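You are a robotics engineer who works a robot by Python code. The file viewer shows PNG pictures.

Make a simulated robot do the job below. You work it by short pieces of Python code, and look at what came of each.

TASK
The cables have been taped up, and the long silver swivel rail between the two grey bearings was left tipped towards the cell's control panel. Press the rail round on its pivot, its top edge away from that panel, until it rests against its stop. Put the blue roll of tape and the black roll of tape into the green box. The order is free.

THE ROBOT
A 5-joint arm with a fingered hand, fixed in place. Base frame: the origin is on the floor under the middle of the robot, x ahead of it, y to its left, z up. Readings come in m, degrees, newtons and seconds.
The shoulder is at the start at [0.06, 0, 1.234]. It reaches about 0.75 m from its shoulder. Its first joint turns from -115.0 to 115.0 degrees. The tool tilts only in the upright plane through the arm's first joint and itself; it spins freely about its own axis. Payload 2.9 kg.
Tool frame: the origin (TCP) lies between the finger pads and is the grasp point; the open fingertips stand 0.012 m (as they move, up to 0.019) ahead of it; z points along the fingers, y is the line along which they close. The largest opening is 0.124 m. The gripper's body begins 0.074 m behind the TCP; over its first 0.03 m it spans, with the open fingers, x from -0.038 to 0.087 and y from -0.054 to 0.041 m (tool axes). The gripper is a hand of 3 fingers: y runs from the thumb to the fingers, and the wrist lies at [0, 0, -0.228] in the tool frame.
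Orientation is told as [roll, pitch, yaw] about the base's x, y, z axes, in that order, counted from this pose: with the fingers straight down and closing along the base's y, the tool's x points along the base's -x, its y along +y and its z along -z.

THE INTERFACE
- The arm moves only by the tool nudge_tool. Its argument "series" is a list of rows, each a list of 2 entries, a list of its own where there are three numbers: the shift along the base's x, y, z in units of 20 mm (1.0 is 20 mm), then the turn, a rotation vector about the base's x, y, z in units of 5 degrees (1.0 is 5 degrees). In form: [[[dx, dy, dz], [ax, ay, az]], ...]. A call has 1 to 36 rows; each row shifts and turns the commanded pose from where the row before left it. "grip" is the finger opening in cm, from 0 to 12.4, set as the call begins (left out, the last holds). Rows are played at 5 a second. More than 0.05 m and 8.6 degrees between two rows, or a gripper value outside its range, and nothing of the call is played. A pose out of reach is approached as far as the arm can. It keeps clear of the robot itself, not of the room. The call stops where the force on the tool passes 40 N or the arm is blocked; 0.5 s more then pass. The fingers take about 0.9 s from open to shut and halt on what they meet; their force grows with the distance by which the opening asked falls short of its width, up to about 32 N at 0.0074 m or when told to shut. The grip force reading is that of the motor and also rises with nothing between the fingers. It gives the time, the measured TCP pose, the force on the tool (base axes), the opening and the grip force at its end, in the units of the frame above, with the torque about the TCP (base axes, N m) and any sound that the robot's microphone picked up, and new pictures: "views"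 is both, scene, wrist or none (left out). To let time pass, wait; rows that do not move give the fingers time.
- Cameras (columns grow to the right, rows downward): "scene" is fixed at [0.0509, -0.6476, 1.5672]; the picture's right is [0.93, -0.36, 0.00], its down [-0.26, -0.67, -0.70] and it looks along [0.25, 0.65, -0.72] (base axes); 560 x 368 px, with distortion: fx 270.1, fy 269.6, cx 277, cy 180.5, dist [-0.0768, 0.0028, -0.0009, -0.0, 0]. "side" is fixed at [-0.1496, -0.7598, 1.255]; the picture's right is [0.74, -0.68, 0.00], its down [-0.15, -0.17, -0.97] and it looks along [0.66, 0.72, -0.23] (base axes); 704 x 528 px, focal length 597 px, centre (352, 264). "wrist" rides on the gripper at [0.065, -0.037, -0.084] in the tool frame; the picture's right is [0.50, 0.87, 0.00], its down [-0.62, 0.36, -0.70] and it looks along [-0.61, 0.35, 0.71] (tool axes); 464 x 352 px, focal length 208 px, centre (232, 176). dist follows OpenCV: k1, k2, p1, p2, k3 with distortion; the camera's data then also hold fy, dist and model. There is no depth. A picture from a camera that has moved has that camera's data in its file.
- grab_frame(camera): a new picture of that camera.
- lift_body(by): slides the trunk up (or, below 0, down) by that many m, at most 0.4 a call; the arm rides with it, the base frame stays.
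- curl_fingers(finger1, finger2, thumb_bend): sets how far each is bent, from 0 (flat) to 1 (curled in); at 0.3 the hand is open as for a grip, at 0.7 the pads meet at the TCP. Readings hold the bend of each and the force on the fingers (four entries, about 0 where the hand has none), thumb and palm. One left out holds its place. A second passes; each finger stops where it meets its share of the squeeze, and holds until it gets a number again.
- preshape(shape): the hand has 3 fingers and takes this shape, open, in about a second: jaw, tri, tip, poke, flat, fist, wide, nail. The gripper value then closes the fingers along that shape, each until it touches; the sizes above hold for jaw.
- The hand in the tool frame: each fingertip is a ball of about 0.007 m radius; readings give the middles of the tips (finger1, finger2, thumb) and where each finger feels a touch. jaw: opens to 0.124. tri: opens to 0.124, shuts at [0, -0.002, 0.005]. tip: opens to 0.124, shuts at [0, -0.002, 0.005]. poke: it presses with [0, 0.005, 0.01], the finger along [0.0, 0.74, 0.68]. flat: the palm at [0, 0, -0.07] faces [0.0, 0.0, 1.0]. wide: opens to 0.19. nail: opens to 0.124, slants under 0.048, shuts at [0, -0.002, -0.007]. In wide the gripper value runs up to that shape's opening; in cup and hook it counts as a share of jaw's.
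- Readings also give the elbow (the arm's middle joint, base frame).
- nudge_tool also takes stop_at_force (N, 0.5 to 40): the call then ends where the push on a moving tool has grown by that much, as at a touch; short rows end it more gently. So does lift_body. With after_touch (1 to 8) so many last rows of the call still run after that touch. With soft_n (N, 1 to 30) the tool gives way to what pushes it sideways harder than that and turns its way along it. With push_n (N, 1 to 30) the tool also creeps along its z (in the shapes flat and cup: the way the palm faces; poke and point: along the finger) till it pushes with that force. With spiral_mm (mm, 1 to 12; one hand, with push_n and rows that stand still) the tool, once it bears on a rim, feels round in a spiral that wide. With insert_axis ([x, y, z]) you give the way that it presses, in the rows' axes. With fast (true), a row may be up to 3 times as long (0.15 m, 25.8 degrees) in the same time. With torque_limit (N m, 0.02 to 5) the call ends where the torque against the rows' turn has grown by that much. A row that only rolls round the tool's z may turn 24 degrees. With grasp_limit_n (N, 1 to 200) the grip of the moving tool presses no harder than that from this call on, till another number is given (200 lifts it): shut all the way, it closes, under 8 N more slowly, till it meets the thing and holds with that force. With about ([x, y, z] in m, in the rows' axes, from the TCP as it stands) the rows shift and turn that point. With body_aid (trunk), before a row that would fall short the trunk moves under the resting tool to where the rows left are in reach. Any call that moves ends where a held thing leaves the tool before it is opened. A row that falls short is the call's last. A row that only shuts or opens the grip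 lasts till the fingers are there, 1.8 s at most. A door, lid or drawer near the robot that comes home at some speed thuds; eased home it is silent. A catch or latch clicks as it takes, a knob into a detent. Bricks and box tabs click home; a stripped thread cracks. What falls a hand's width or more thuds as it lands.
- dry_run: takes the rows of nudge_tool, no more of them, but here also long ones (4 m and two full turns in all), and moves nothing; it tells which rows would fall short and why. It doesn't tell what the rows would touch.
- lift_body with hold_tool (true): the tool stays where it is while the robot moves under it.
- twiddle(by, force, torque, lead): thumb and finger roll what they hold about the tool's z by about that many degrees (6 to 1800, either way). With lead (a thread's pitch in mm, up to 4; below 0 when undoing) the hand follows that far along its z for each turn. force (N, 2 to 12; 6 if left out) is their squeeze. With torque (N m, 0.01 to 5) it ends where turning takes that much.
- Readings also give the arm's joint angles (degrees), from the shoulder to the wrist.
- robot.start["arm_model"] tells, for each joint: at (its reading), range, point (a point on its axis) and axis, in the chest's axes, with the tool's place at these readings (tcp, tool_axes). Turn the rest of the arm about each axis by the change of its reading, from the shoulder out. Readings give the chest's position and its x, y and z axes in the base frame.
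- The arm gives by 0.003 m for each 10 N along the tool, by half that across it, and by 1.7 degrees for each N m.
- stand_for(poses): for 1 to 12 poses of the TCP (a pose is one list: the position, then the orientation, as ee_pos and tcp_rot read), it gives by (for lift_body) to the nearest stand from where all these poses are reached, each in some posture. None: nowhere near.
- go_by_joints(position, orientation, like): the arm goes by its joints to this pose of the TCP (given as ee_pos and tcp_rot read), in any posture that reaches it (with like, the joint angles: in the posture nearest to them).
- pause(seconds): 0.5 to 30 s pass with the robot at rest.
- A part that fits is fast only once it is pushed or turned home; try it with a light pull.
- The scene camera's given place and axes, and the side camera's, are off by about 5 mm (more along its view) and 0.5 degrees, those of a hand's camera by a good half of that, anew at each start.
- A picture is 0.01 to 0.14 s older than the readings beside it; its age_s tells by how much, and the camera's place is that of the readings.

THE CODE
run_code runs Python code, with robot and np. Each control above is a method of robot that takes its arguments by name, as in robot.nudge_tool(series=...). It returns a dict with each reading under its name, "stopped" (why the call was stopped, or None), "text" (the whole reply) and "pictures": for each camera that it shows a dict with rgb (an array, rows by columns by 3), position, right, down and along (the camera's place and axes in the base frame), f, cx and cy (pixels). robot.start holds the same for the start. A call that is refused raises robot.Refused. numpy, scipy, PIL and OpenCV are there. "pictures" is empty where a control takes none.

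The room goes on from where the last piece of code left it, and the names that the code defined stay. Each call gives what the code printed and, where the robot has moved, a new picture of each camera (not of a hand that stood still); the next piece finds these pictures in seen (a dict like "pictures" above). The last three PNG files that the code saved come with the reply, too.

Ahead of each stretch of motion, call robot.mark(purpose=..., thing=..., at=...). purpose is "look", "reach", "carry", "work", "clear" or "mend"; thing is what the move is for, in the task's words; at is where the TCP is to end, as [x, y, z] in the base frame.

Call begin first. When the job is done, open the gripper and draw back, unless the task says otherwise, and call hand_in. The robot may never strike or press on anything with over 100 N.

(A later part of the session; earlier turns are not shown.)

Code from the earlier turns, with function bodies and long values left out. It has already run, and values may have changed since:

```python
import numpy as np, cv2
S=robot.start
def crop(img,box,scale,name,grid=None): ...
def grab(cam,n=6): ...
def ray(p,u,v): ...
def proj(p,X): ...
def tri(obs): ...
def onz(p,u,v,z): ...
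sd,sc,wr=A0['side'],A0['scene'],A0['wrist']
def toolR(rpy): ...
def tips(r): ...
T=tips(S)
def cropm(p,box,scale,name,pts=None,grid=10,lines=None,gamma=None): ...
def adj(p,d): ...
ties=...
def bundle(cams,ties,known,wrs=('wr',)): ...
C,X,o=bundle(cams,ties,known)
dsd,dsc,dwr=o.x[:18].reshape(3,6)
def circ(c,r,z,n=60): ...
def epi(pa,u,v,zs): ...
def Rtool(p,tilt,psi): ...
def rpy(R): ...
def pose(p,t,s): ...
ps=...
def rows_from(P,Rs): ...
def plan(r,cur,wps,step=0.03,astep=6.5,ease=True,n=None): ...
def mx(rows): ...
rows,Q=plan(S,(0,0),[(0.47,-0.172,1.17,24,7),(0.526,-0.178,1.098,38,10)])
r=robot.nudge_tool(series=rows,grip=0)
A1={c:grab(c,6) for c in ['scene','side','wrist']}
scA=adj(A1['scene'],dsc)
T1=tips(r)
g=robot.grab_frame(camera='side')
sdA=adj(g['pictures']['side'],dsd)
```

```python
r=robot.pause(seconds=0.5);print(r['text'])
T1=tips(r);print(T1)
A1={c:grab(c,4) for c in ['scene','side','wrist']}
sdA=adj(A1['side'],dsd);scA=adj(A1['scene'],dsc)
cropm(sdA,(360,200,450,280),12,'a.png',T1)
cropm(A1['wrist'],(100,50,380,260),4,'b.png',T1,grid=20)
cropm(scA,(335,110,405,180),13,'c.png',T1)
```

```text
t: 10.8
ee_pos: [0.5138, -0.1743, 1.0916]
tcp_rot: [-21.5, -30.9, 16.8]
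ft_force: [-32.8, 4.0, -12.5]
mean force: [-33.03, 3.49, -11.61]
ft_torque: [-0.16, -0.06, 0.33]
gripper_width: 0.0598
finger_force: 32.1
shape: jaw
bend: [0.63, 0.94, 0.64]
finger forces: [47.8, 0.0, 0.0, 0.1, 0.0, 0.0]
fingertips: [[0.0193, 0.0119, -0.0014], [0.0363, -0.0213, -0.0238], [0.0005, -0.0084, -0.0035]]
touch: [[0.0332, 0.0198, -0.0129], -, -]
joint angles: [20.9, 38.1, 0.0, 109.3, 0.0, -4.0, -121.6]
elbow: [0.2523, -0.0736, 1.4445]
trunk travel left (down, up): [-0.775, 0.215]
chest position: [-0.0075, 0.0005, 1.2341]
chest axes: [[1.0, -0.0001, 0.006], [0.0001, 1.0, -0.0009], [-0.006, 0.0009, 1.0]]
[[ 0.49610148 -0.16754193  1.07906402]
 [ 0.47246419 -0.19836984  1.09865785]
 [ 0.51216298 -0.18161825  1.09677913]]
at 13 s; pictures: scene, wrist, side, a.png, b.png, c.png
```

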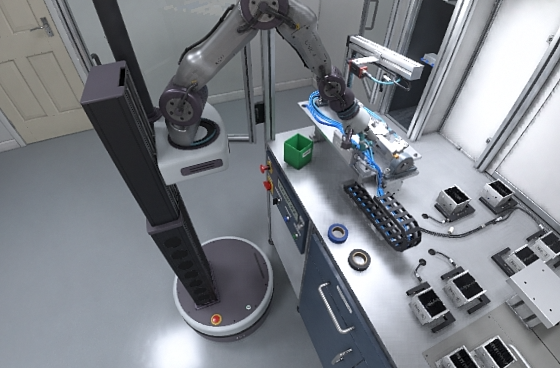

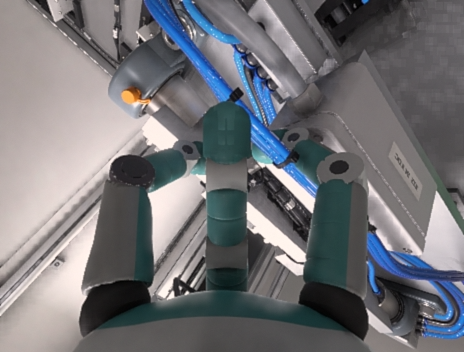

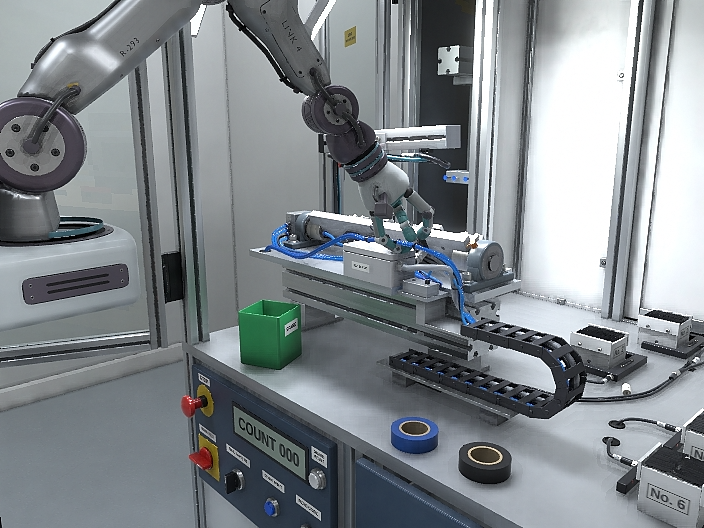

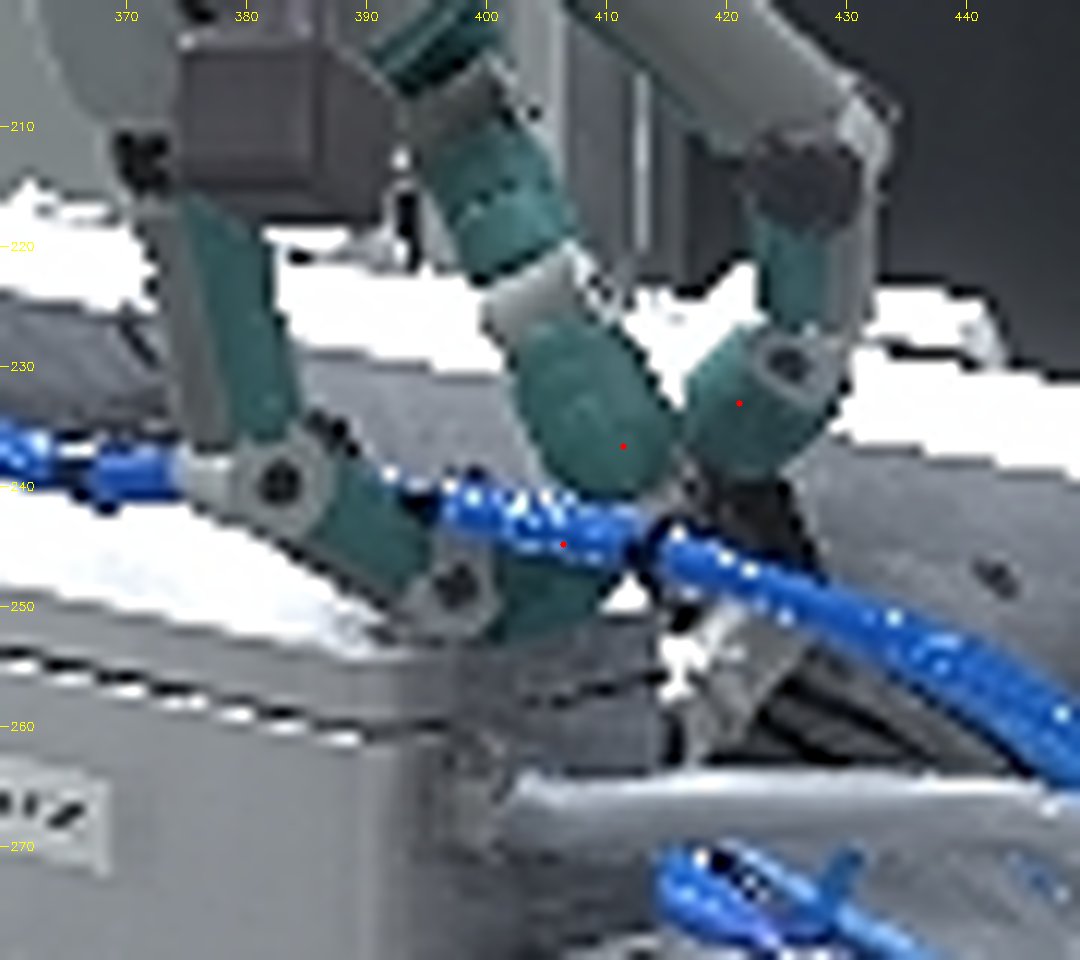

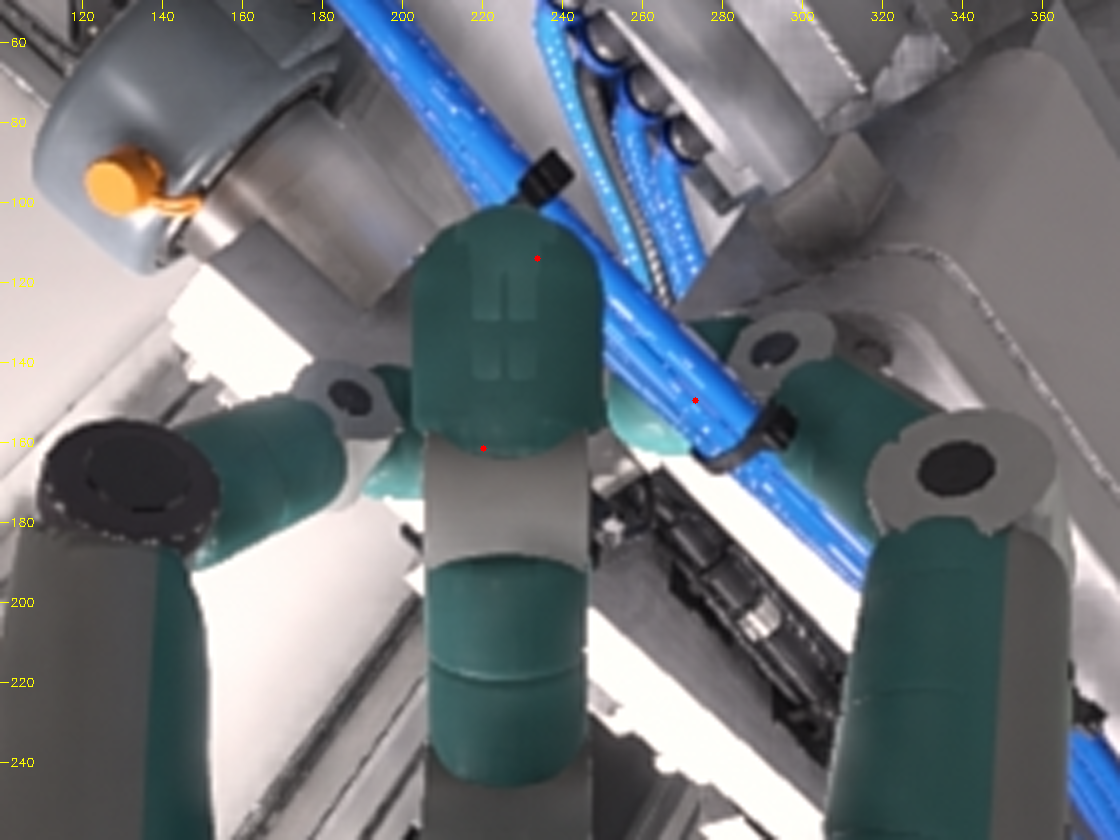

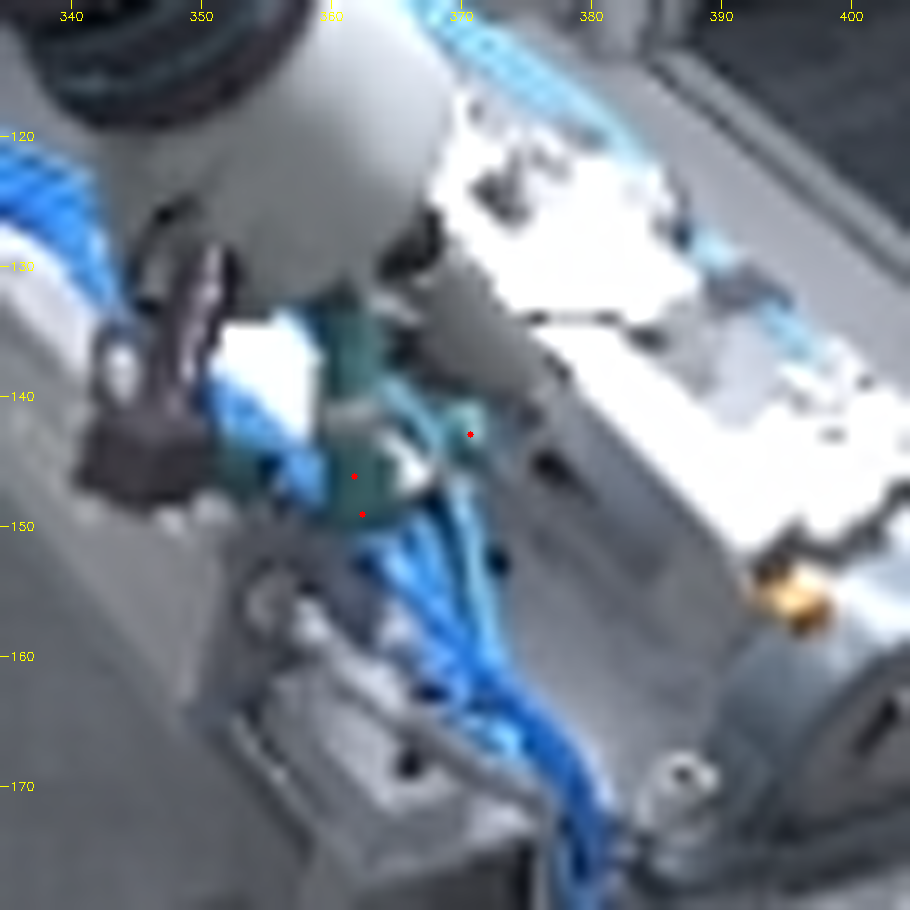

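```python
robot.mark(purpose='mend',thing='the long silver swivel rail',at=[0.492,-0.178,1.136])
sh=[(-0.010,0,0.003),(-0.010,0,0.004),(-0.009,0,0.004),(-0.004,0,0.012),(-0.001,0,0.015)]
rows=[[[a/0.02 for a in s],[0,0,0]] for s in sh]
r=robot.nudge_tool(series=rows,grip=6.0)
print(r['stopped'],r['text'])
T1=tips(r);print(T1)
A1={c:grab(c,2) for c in ['side']}
sdA=adj(A1['side'],dsd)
cropm(sdA,(330,150,480,290),7,'a.png',T1)
```

```text
None t: 14.6
ee_pos: [0.4946, -0.1758, 1.1361]
tcp_rot: [-22.5, -31.5, 16.3]
ft_force: [-0.4, 0.4, -0.1]
ft_torque: [0.01, 0.0, 0.03]
gripper_width: 0.0616
finger_force: 0.0
shape: jaw
bend: [0.5, 0.51, 0.5]
finger forces: [0.1, 0.1, 0.1, 0.0, 0.0, 0.0]
fingertips: [[0.0325, 0.0199, 0.0056], [-0.0327, 0.018, 0.0052], [-0.0001, -0.0369, 0.0043]]
joint angles: [22.1, 28.0, 0.0, 115.6, 0.0, -1.8, -121.9]
elbow: [0.2156, -0.0624, 1.4768]
joints allow a turn about the tool's z of: [0.0, 0.0]
trunk travel left (down, up): [-0.775, 0.215]
chest position: [0.002, -0.0001, 1.2342]
chest axes: [[1.0, 0.0, -0.0006], [0.0, 1.0, -0.0006], [0.0006, 0.0006, 1.0]]
[[ 0.46985809 -0.16611268  1.10821427]
 [ 0.52311547 -0.15220853  1.14321623]
 [ 0.49962258 -0.21156457  1.14480513]]
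at 15 s; pictures: scene, wrist, side, a.png
```

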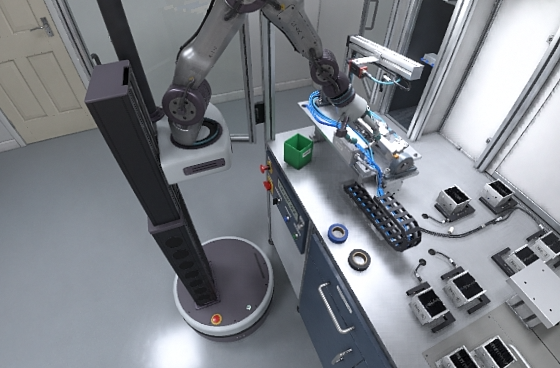

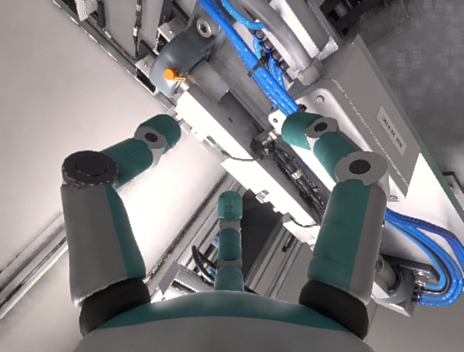

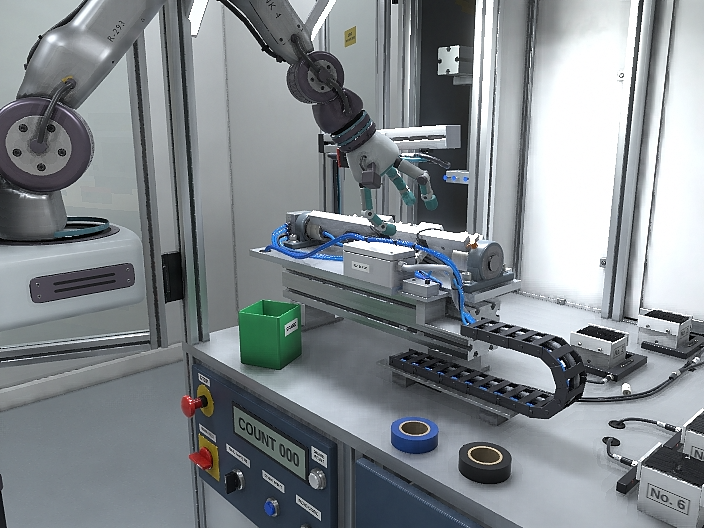

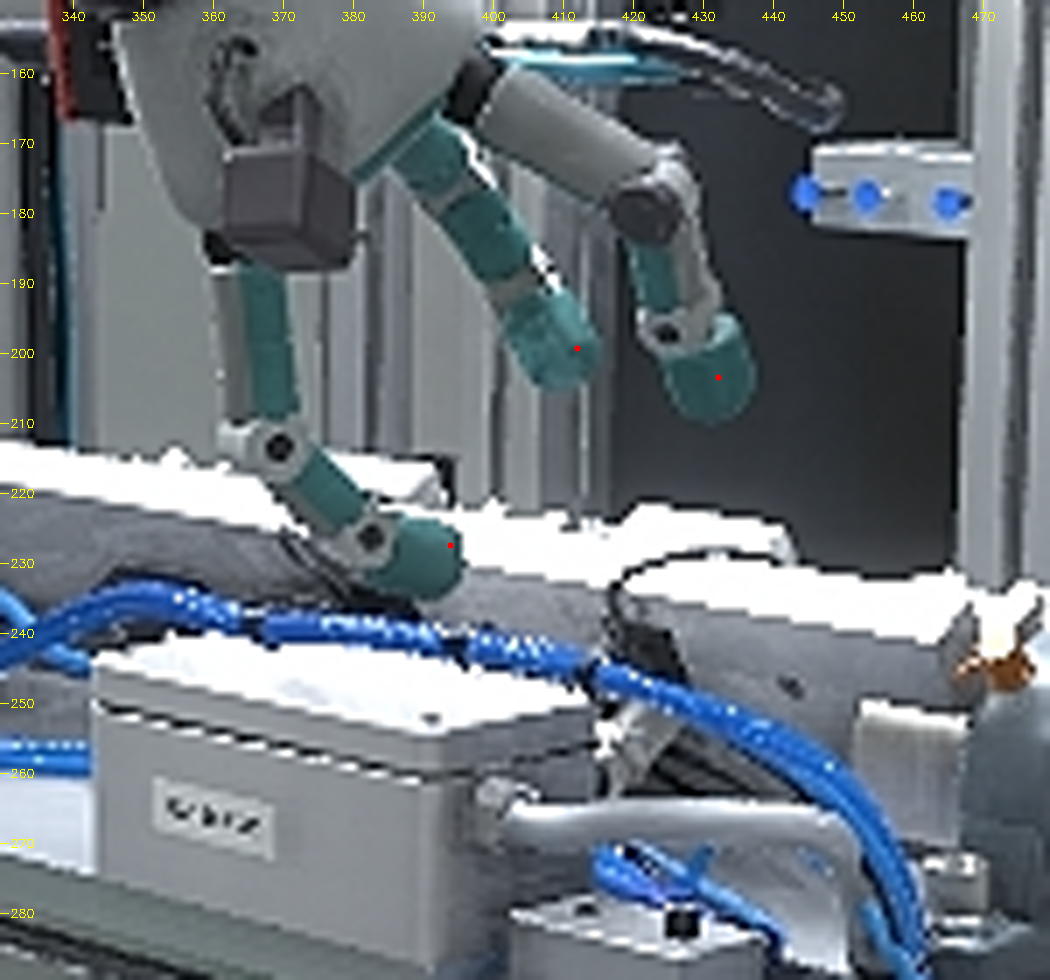

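```python
A2={c:grab(c,4) for c in ['scene','side','wrist']}
r2=r
def toolcam(p,r):
    R=toolR(r['tcp_rot']);q=dict(p);q['position']=R.T@(np.array(p['position'])-r['ee_pos'])
    for k in('right','down','along'): q[k]=R.T@np.array(p[k])
    return q
tc=toolcam(wr,S);print(tc['position'],toolcam(A2['wrist'],r)['position'])
def onplane(p,u,v,n,d0):
    o,d=ray(p,u,v);n=np.array(n);return o+d*(d0-n@o)/(n@d)
for nm,js in [('.3',[(84,166),(90,112)]),('.5',[(90,164),(151,137)]),('.64',[(132,168),(187,149)])]:
    print('thumb',nm,[onplane(tc,*q,[1,0,0],0.009).round(4) for q in js])
e=np.array([.866,.5,0]);nn=np.array([.5,-.866,0])
for nm,js in [('.3',[(370,167),(364,112)]),('.5',[(361,165),(321,127)]),('.63',[(338,166),(292,136)])]:
    print('f1',nm,[(round(onplane(tc,*q,nn,0.008)@e,4),round(onplane(tc,*q,nn,0.008)[2],4)) for q in js])
w=A2['wrist']
edge=[[0.559,-0.224,1.083],[0.560,0.148,1.083]]
cropm(w,(110,10,370,250),4.5,'a.png',pts=[X['orange'],X['bolt'],[0.4751,-0.1573,1.0699]]+list(T1),lines=[edge,[[0.568,-0.224,1.0924],[0.568,0.148,1.0924]]],grid=20,gamma=1.6)
```

```text
[ 0.0643 -0.0367 -0.0824] [ 0.06517127 -0.03586106 -0.0837218 ]
thumb .3 [array([ 0.009 , -0.0535, -0.0382]), array([ 0.009 , -0.0623, -0.0148])]
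thumb .5 [array([ 0.009 , -0.0525, -0.0368]), array([ 0.009 , -0.041 , -0.0145])]
thumb .64 [array([ 0.009 , -0.0421, -0.0328]), array([ 0.009 , -0.0266, -0.0125])]
f1 .3 [(np.float64(0.052), np.float64(-0.0368)), (np.float64(0.0608), np.float64(-0.0117))]
f1 .5 [(np.float64(0.0503), np.float64(-0.035)), (np.float64(0.0459), np.float64(-0.0097))]
f1 .63 [(np.float64(0.0446), np.float64(-0.0322)), (np.float64(0.0344), np.float64(-0.0075))]
at 15 s; pictures: a.png
```

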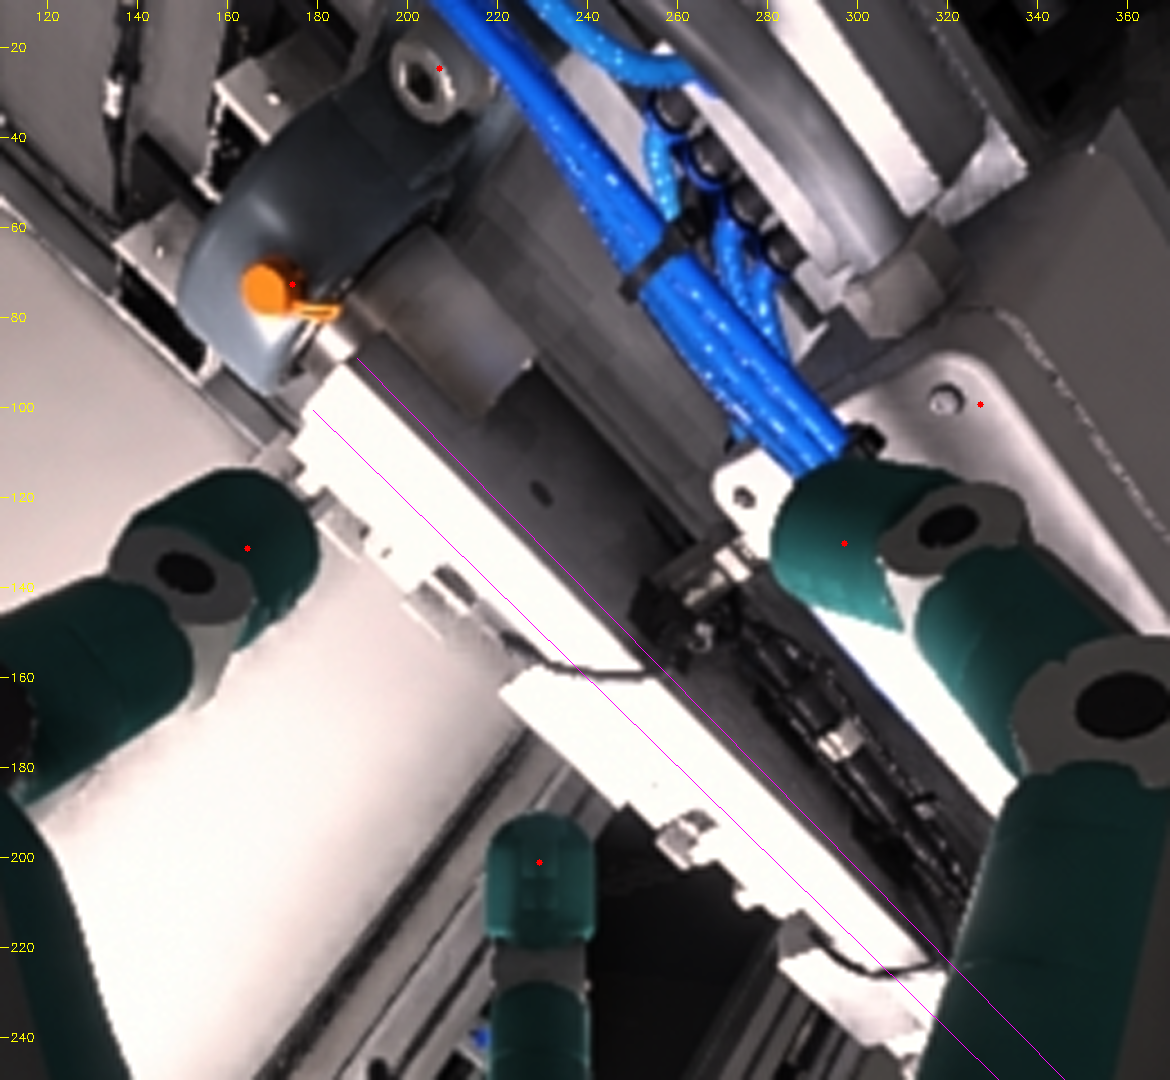

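```python
def tcp_for_tip(tip,tilt,psi,off):
    p=np.array(tip,float)
    for i in range(6): p=np.array(tip)-Rtool(p,tilt,psi)@off
    return p
rho=0.057;off=np.array([.866*rho,.5*rho,0.005])
tw=[((0.492,-0.172,1.114),37,11),((0.526,-0.177,1.100),35,12),((0.542,-0.178,1.079),35,12)]
wps=[list(tcp_for_tip(t,a,b,off))+[a,b] for t,a,b in tw];print(np.round(wps,3))
rows,Q=plan(r,(38,10),wps,step=0.014)
print(mx(rows));d=robot.dry_run(series=rows);print(d['text'])
assert 'every row' in d['text']
robot.mark(purpose='reach',thing='the long silver swivel rail',at=[round(float(a),3) for a in wps[-1][:3]])
r=robot.nudge_tool(series=rows,grip=10.0)
print(r['stopped'],r['text'])
T1=tips(r);print(T1)
A3={c:grab(c,3) for c in ['scene','side','wrist']};r3=r
sdA=adj(A3['side'],dsd)
cropm(sdA,(370,150,520,290),7,'a.png',T1)
cropm(A3['wrist'],(180,10,440,250),4.5,'b.png',pts=[X['orange'],X['bolt'],[0.4751,-0.1573,1.0699]]+list(T1),lines=[edge,[[0.568,-0.224,1.0924],[0.568,0.148,1.0924]]],grid=20,gamma=1.6)
```

```text
[[ 0.532 -0.185  1.152 37.    11.   ]
 [ 0.568 -0.19   1.137 35.    12.   ]
 [ 0.584 -0.191  1.116 35.    12.   ]]
(10, np.float64(0.014154773556906896), np.float64(0.9920912658871492))
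every row is in reach
fingertips at the last pose, as now bent (base frame): [[0.556, -0.186, 1.09], [0.61, -0.17, 1.122], [0.59, -0.23, 1.123]]
None t: 17.2
ee_pos: [0.5844, -0.1936, 1.1144]
tcp_rot: [-20.2, -28.9, 17.0]
ft_force: [-0.1, 0.7, 0.1]
ft_torque: [0.01, -0.03, 0.04]
gripper_width: 0.0991
finger_force: 0.1
shape: jaw
bend: [0.38, 0.38, 0.38]
finger forces: [0.0, 0.1, 0.0, 0.1, 0.0, 0.0]
fingertips: [[0.0492, 0.0274, 0.0052], [-0.0494, 0.0279, 0.0044], [-0.0005, -0.0576, 0.0052]]
joint angles: [20.3, 44.9, 0.0, 83.9, 0.0, 16.4, -122.0]
elbow: [0.2775, -0.0793, 1.4183]
joints allow a turn about the tool's z of: [0.0, 0.0]
trunk travel left (down, up): [-0.775, 0.215]
chest position: [0.0023, -0.0002, 1.2342]
chest axes: [[1.0, 0.0, -0.0008], [0.0, 1.0, -0.0005], [0.0008, 0.0005, 1.0]]
[[ 0.54284401 -0.18129288  1.07806718]
 [ 0.62490784 -0.1554239   1.12622497]
 [ 0.59421172 -0.24900501  1.1277815 ]]
at 17 s; pictures: scene, wrist, side, a.png, b.png
```

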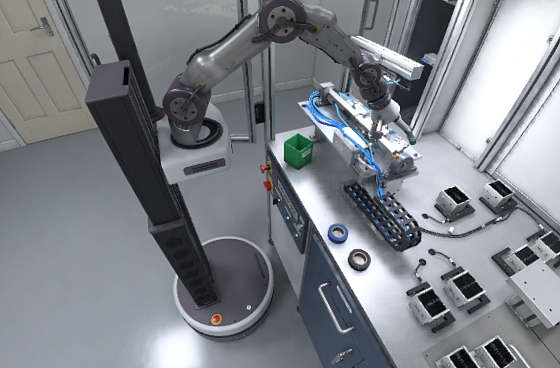

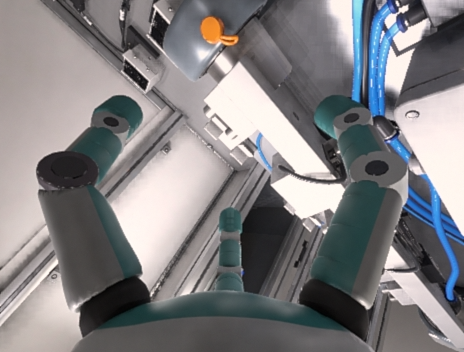

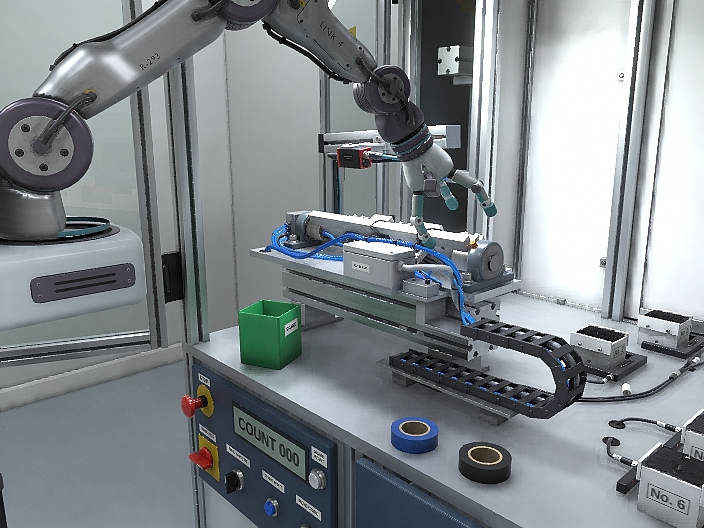

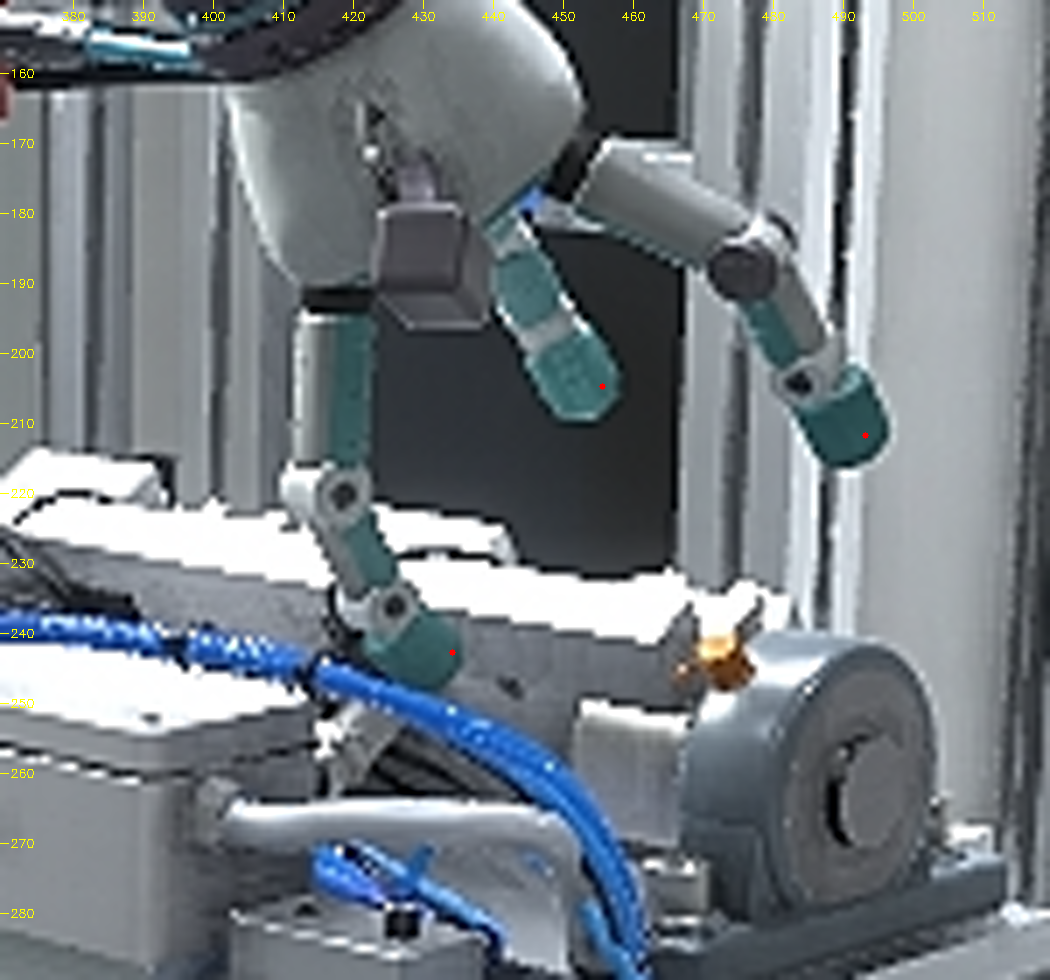

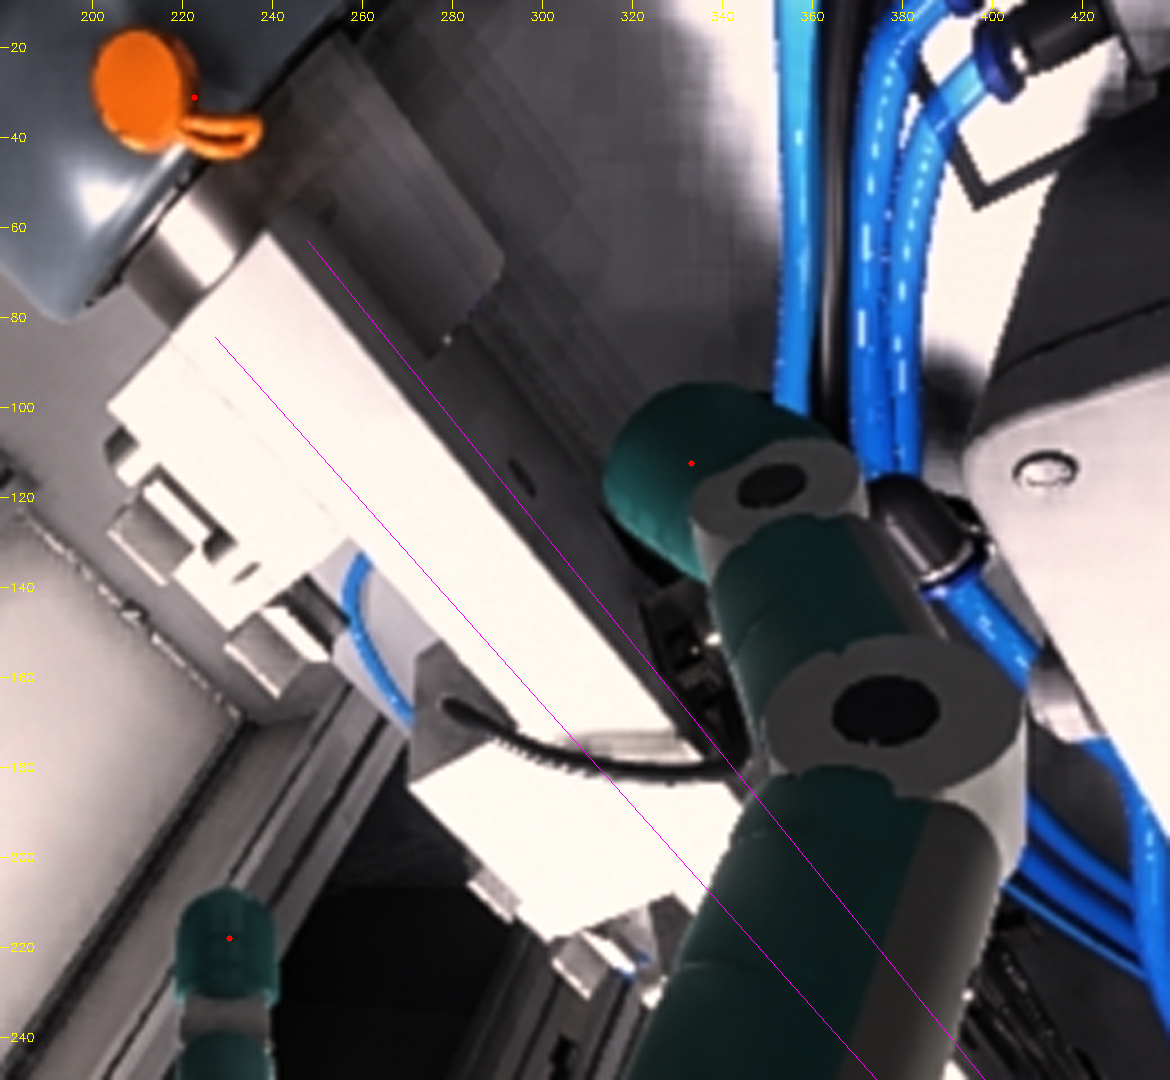

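```python
cams={'sd':sd,'sc':sc,'wr':wr,'w2':A2['wrist'],'w3':A3['wrist']}
ties['orange']=dict(sd=(473,244.5),sc=(395.3,155.5),wr=(130.3,142.3),w2=(169,74),w3=(210,29.5))
ties['bolt']['w2']=(202.5,27.5)
ties['edgeN']=dict(sd=(463.5,241.7),sc=(392,152),wr=(141.5,146.3),w2=(185.5,90),w3=(239,61.3))
ties['edgeR']=dict(sd=(468.5,235.5),sc=(396,149.3),w2=(176.5,101),w3=(217.5,83))
ties['screw']=dict(sd=(391,252),wr=(201,120.5),w2=(319.5,98.5))
ties['screw2']=dict(wr=(191.3,139.8),w2=(275,120),w3=(411.5,114))
ties['hole']=dict(sd=(442.5,247.5),w2=(229.7,119),w3=(295.5,115.7))
ties['shaft']=dict(sd=(494.5,262.5),sc=(404.5,164.5))
ties['edgeF']=dict(sd=(308.5,214.7),sc=(328.5,91),wr=(310,214))
known=[('sd',T[0],(288.8,117.5)),('sd',T[1],(358.8,118)),('sd',T[2],(380.8,117)),('sc',T[0],(303.5,91.3)),('sc',T[2],(350.8,109))]
C,X,o=bundle(cams,ties,known,wrs=('wr','w2','w3'))
print(o.x[:30].reshape(5,6).round(4),o.cost)
for k,v in X.items(): print(k,v)
print(proj(C['sd'],tips(r3)),proj(C['sd'],tips(r2)))
```

```text
[[ 1.100e-03  4.200e-03  1.700e-03 -1.016e-01  4.910e-02  1.792e-01]
 [-1.600e-03  1.100e-03  6.000e-04 -2.379e-01 -1.900e-02 -4.330e-02]
 [-2.000e-04 -6.000e-04  4.000e-03  5.730e-02 -1.347e-01  1.000e-01]
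 [-2.900e-03  1.700e-03  9.000e-04  3.480e-02  2.840e-02 -2.590e-02]
 [-1.900e-03  3.200e-03  6.000e-04  7.750e-02  3.450e-02  1.110e-02]] 21.02599839545156
near [0.3957 0.0228 0.9437]
left [0.3614 0.0893 0.9458]
far [0.4333 0.1255 0.944 ]
right [0.4657 0.0553 0.9444]
nb [0.3958 0.025  0.8498]
lb [0.3634 0.0928 0.8504]
rb [0.465  0.0533 0.8509]
blue [ 0.3869 -0.289   0.871 ]
black [ 0.3999 -0.3896  0.8715]
orange [ 0.5608 -0.2414  1.0843]
bolt [ 0.5399 -0.2456  1.0448]
boltf [0.5407 0.1717 1.0422]
edgeN [ 0.5594 -0.224   1.0847]
edgeR [ 0.5713 -0.2243  1.0924]
screw [ 0.4755 -0.1584  1.0714]
screw2 [ 0.5189 -0.158   1.0693]
hole [ 0.568  -0.1791  1.068 ]
shaft [ 0.5915 -0.2585  1.0546]
edgeF [0.5611 0.1475 1.0842]
[[433.42172641 243.75894589]
 [454.89764208 205.65835273]
 [492.48261183 212.82362879]] [[393.24199842 228.46649502]
 [411.43694845 200.33192341]
 [431.59629672 204.55066133]]
at 17 s; pictures: none, as the robot has not moved
```

```python
t0=tips(r)[0]
path=np.array([[t0[0],t0[2]],[0.548,1.078],[0.553,1.078],[0.5575,1.0795],[0.562,1.082],[0.566,1.0845],[0.570,1.086],[0.574,1.0872],[0.578,1.088],[0.581,1.0885],[0.584,1.089],[0.587,1.089],[0.590,1.089]])
P=np.array([np.array(r['ee_pos'])+[a-t0[0],0,b-t0[2]] for a,b in path])
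Rs=[Rtool(p,35,12) for p in P]
rows=rows_from(P,Rs);print(mx(rows),robot.dry_run(series=rows)['text'])
robot.mark(purpose='work',thing='the long silver swivel rail',at=[round(float(a),3) for a in P[-4]])
r=robot.nudge_tool(series=rows,stop_at_force=14)
print(r['stopped'],r['text'])
T1=tips(r);print(T1)
A4={c:grab(c,3) for c in ['scene','side','wrist']};r4=r
sdA=adj(A4['side'],o.x[:6])
cropm(sdA,(400,180,530,300),8,'a.png',T1)
cropm(A4['wrist'],(180,10,440,250),4.5,'b.png',pts=list(T1),grid=20,gamma=1.6)
```

```text
(12, np.float64(0.00515643222682828), np.float64(0.1090225204964454)) every row is in reach
fingertips at the last pose, as now bent (base frame): [[0.588, -0.181, 1.09], [0.67, -0.156, 1.139], [0.64, -0.25, 1.139]]
stopped in row 12: the force on the tool changed by as much as was asked; the commanded pose now lies on the row's line, as far along as the tool got t: 20.2
ee_pos: [0.616, -0.1922, 1.1259]
tcp_rot: [-18.8, -27.6, 17.3]
ft_force: [-11.9, 1.4, -3.2]
ft_torque: [-0.02, 0.3, 0.12]
gripper_width: 0.1012
finger_force: 0.1
shape: jaw
bend: [0.37, 0.38, 0.37]
finger forces: [11.9, 0.0, 0.0, 0.0, 0.1, 0.0]
fingertips: [[0.0508, 0.0297, 0.0045], [-0.0494, 0.0279, 0.0044], [-0.0005, -0.0576, 0.0052]]
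touch: [[0.0472, 0.0274, 0.0069], -, -]
joint angles: [19.1, 51.4, 0.0, 66.0, 0.0, 29.7, -121.6]
elbow: [0.2941, -0.0834, 1.3906]
joints allow a turn about the tool's z of: [290.0, -50.0]
trunk travel left (down, up): [-0.775, 0.215]
chest position: [-0.001, 0.0002, 1.2331]
chest axes: [[1.0, 0.0002, 0.0014], [-0.0002, 1.0, -0.0005], [-0.0014, 0.0005, 1.0]]
stopped in row 12: the force on the tool changed by as much as was asked; the commanded pose now lies on the row's line, as far along as the tool got
[[ 0.57120596 -0.17822303  1.09010729]
 [ 0.65618509 -0.15350593  1.13712751]
 [ 0.62710291 -0.24760765  1.1382194 ]]
at 20 s; pictures: scene, wrist, side, a.png, b.png
```

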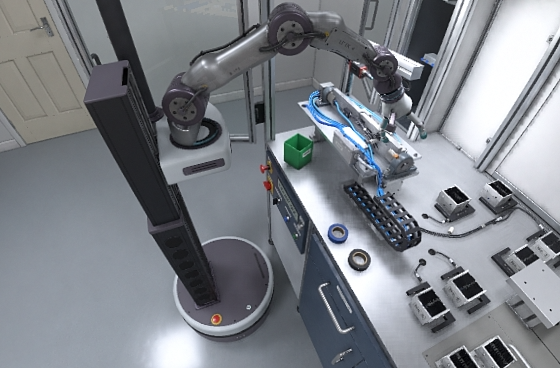

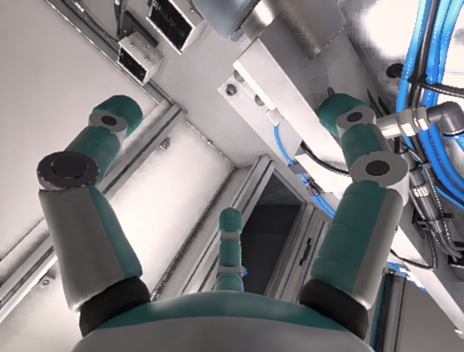

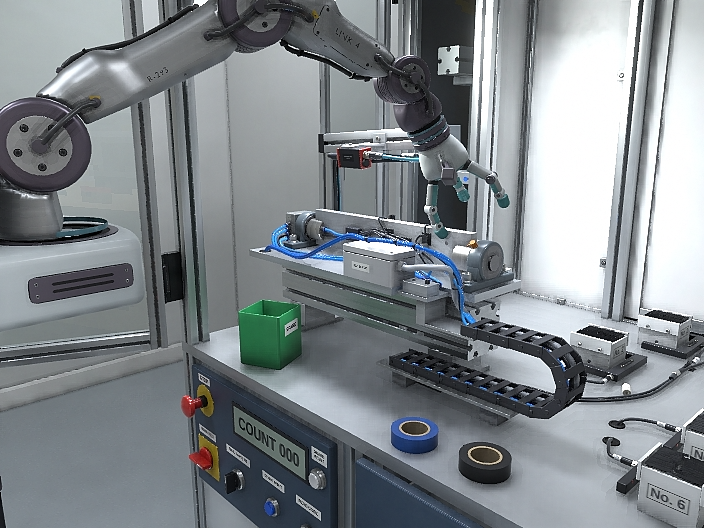

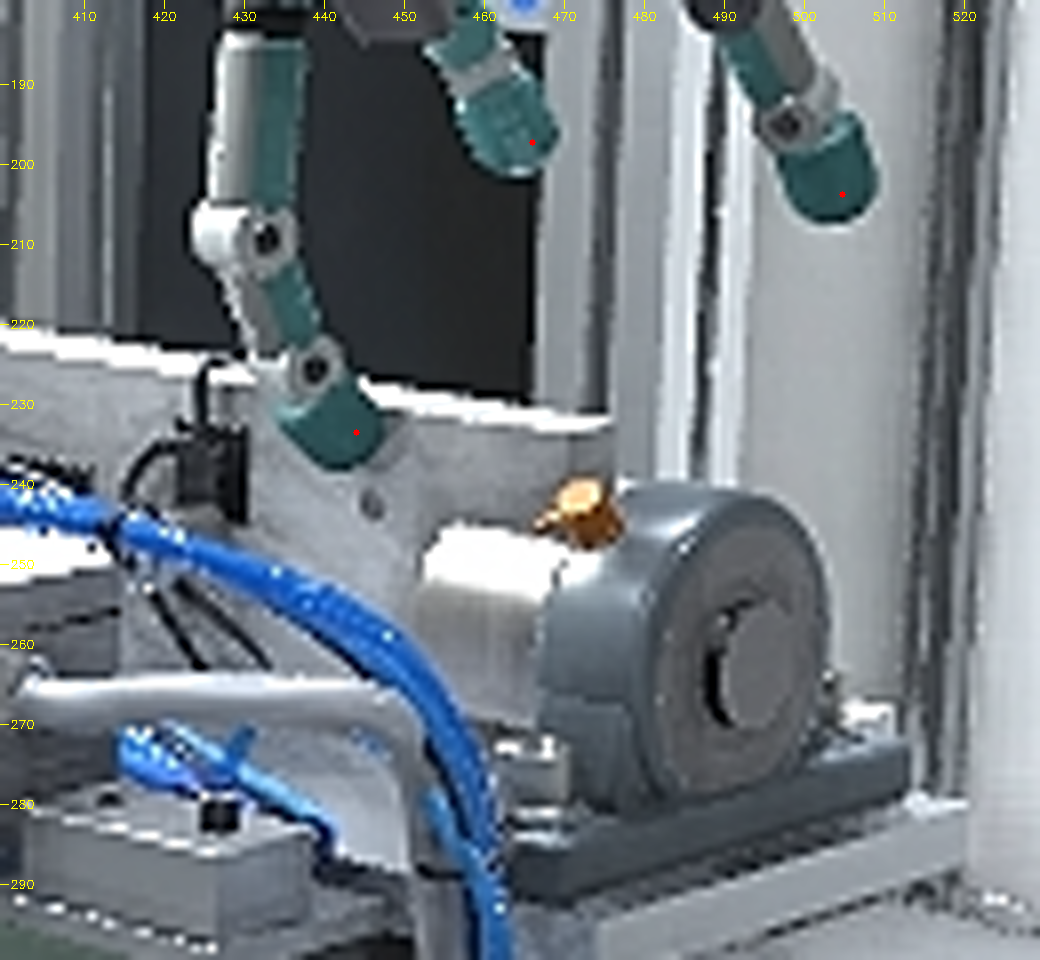

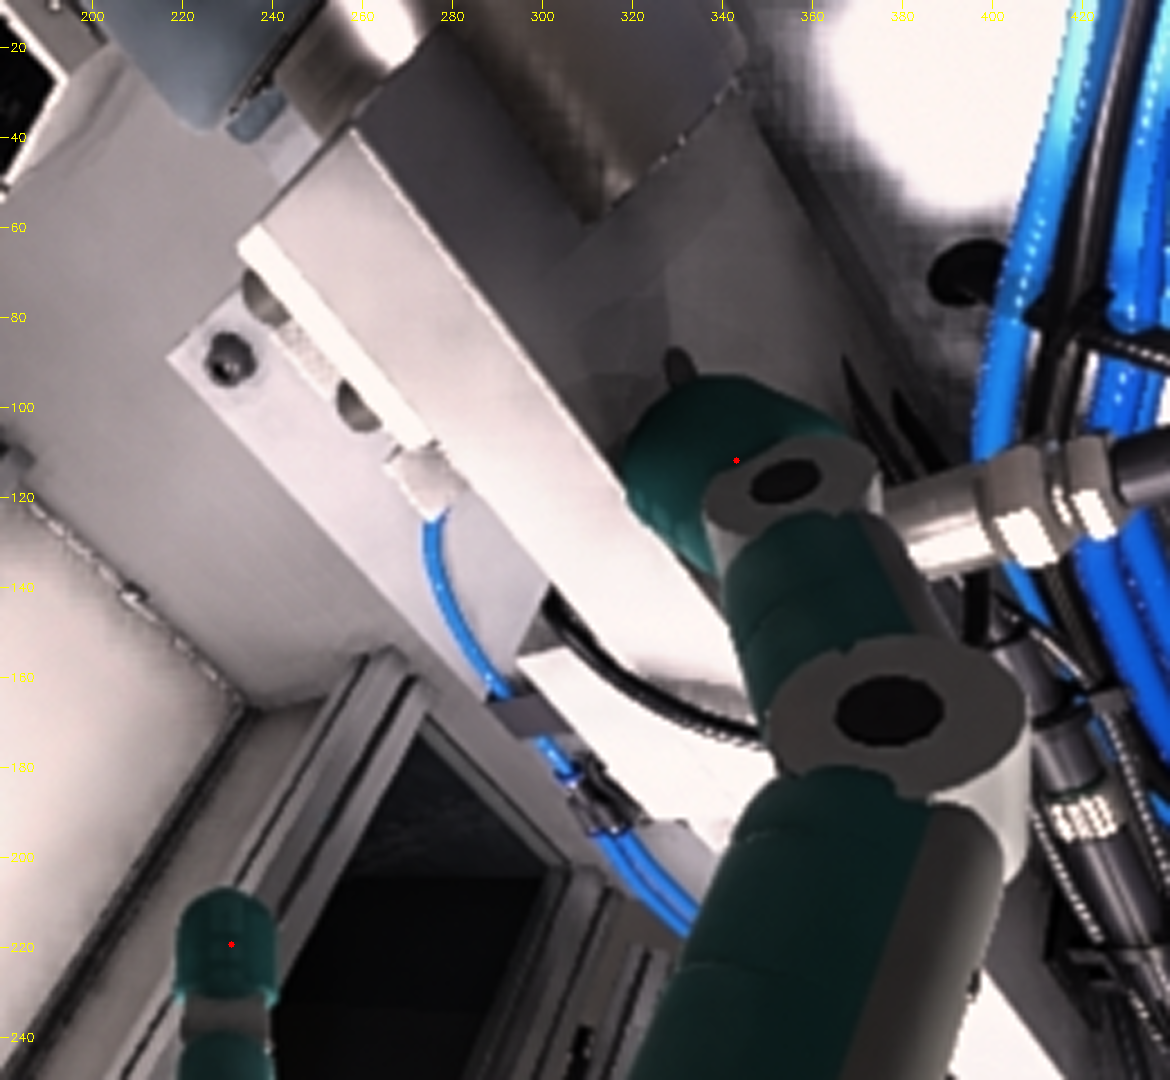

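```python
dsd,dsc=o.x[:6],o.x[6:12];dw=o.x[24:30]
w4=adj(A4['wrist'],dw);sdA=adj(A4['side'],dsd);scA=adj(A4['scene'],dsc)
eN=tri([(sdA,471.5,233),(w4,258,37.5)]);eR=tri([(sdA,476,232),(w4,238,58.5)]);h=tri([(sdA,446,242.5),(w4,330.5,92)])
print(eN,eR,h)
pv=np.array([0.591,1.054])
ang=lambda p:np.degrees(np.arctan2(p[0]-pv[0],p[2]-pv[1]))
for a,b in [(X['edgeN'],eN[0]),(X['edgeR'],eR[0]),(X['hole'],h[0])]: print(ang(a),ang(b),np.hypot(a[0]-pv[0],a[2]-pv[1]),np.hypot(b[0]-pv[0],b[2]-pv[1]))
cropm(sdA,(280,195,520,300),5,'a.png')
cropm(scA,(305,75,425,185),9,'b.png')
cropm(A4['wrist'],(0,0,464,352),2.4,'c.png',grid=20)
```

```text
(array([ 0.5783, -0.2238,  1.0958]), [array([-0.5,  0.2]), array([-2.1, -0. ])]) (array([ 0.5915, -0.2232,  1.0959]), [array([-0.1,  0. ]), array([-0.2,  0. ])]) (array([ 0.5773, -0.1787,  1.075 ]), [array([0.4, 0. ]), array([1.2, 0.4])])
-45.82765031836 -16.900237154794937 0.044057348989697445 0.04368672567268006
-27.15876857329051 0.6836880679404237 0.043158429072430296 0.04190298318735796
-58.67130713219583 -33.119663787403276 0.026925824035672546 0.025073691391576038
at 20 s; pictures: a.png, b.png, c.png
```

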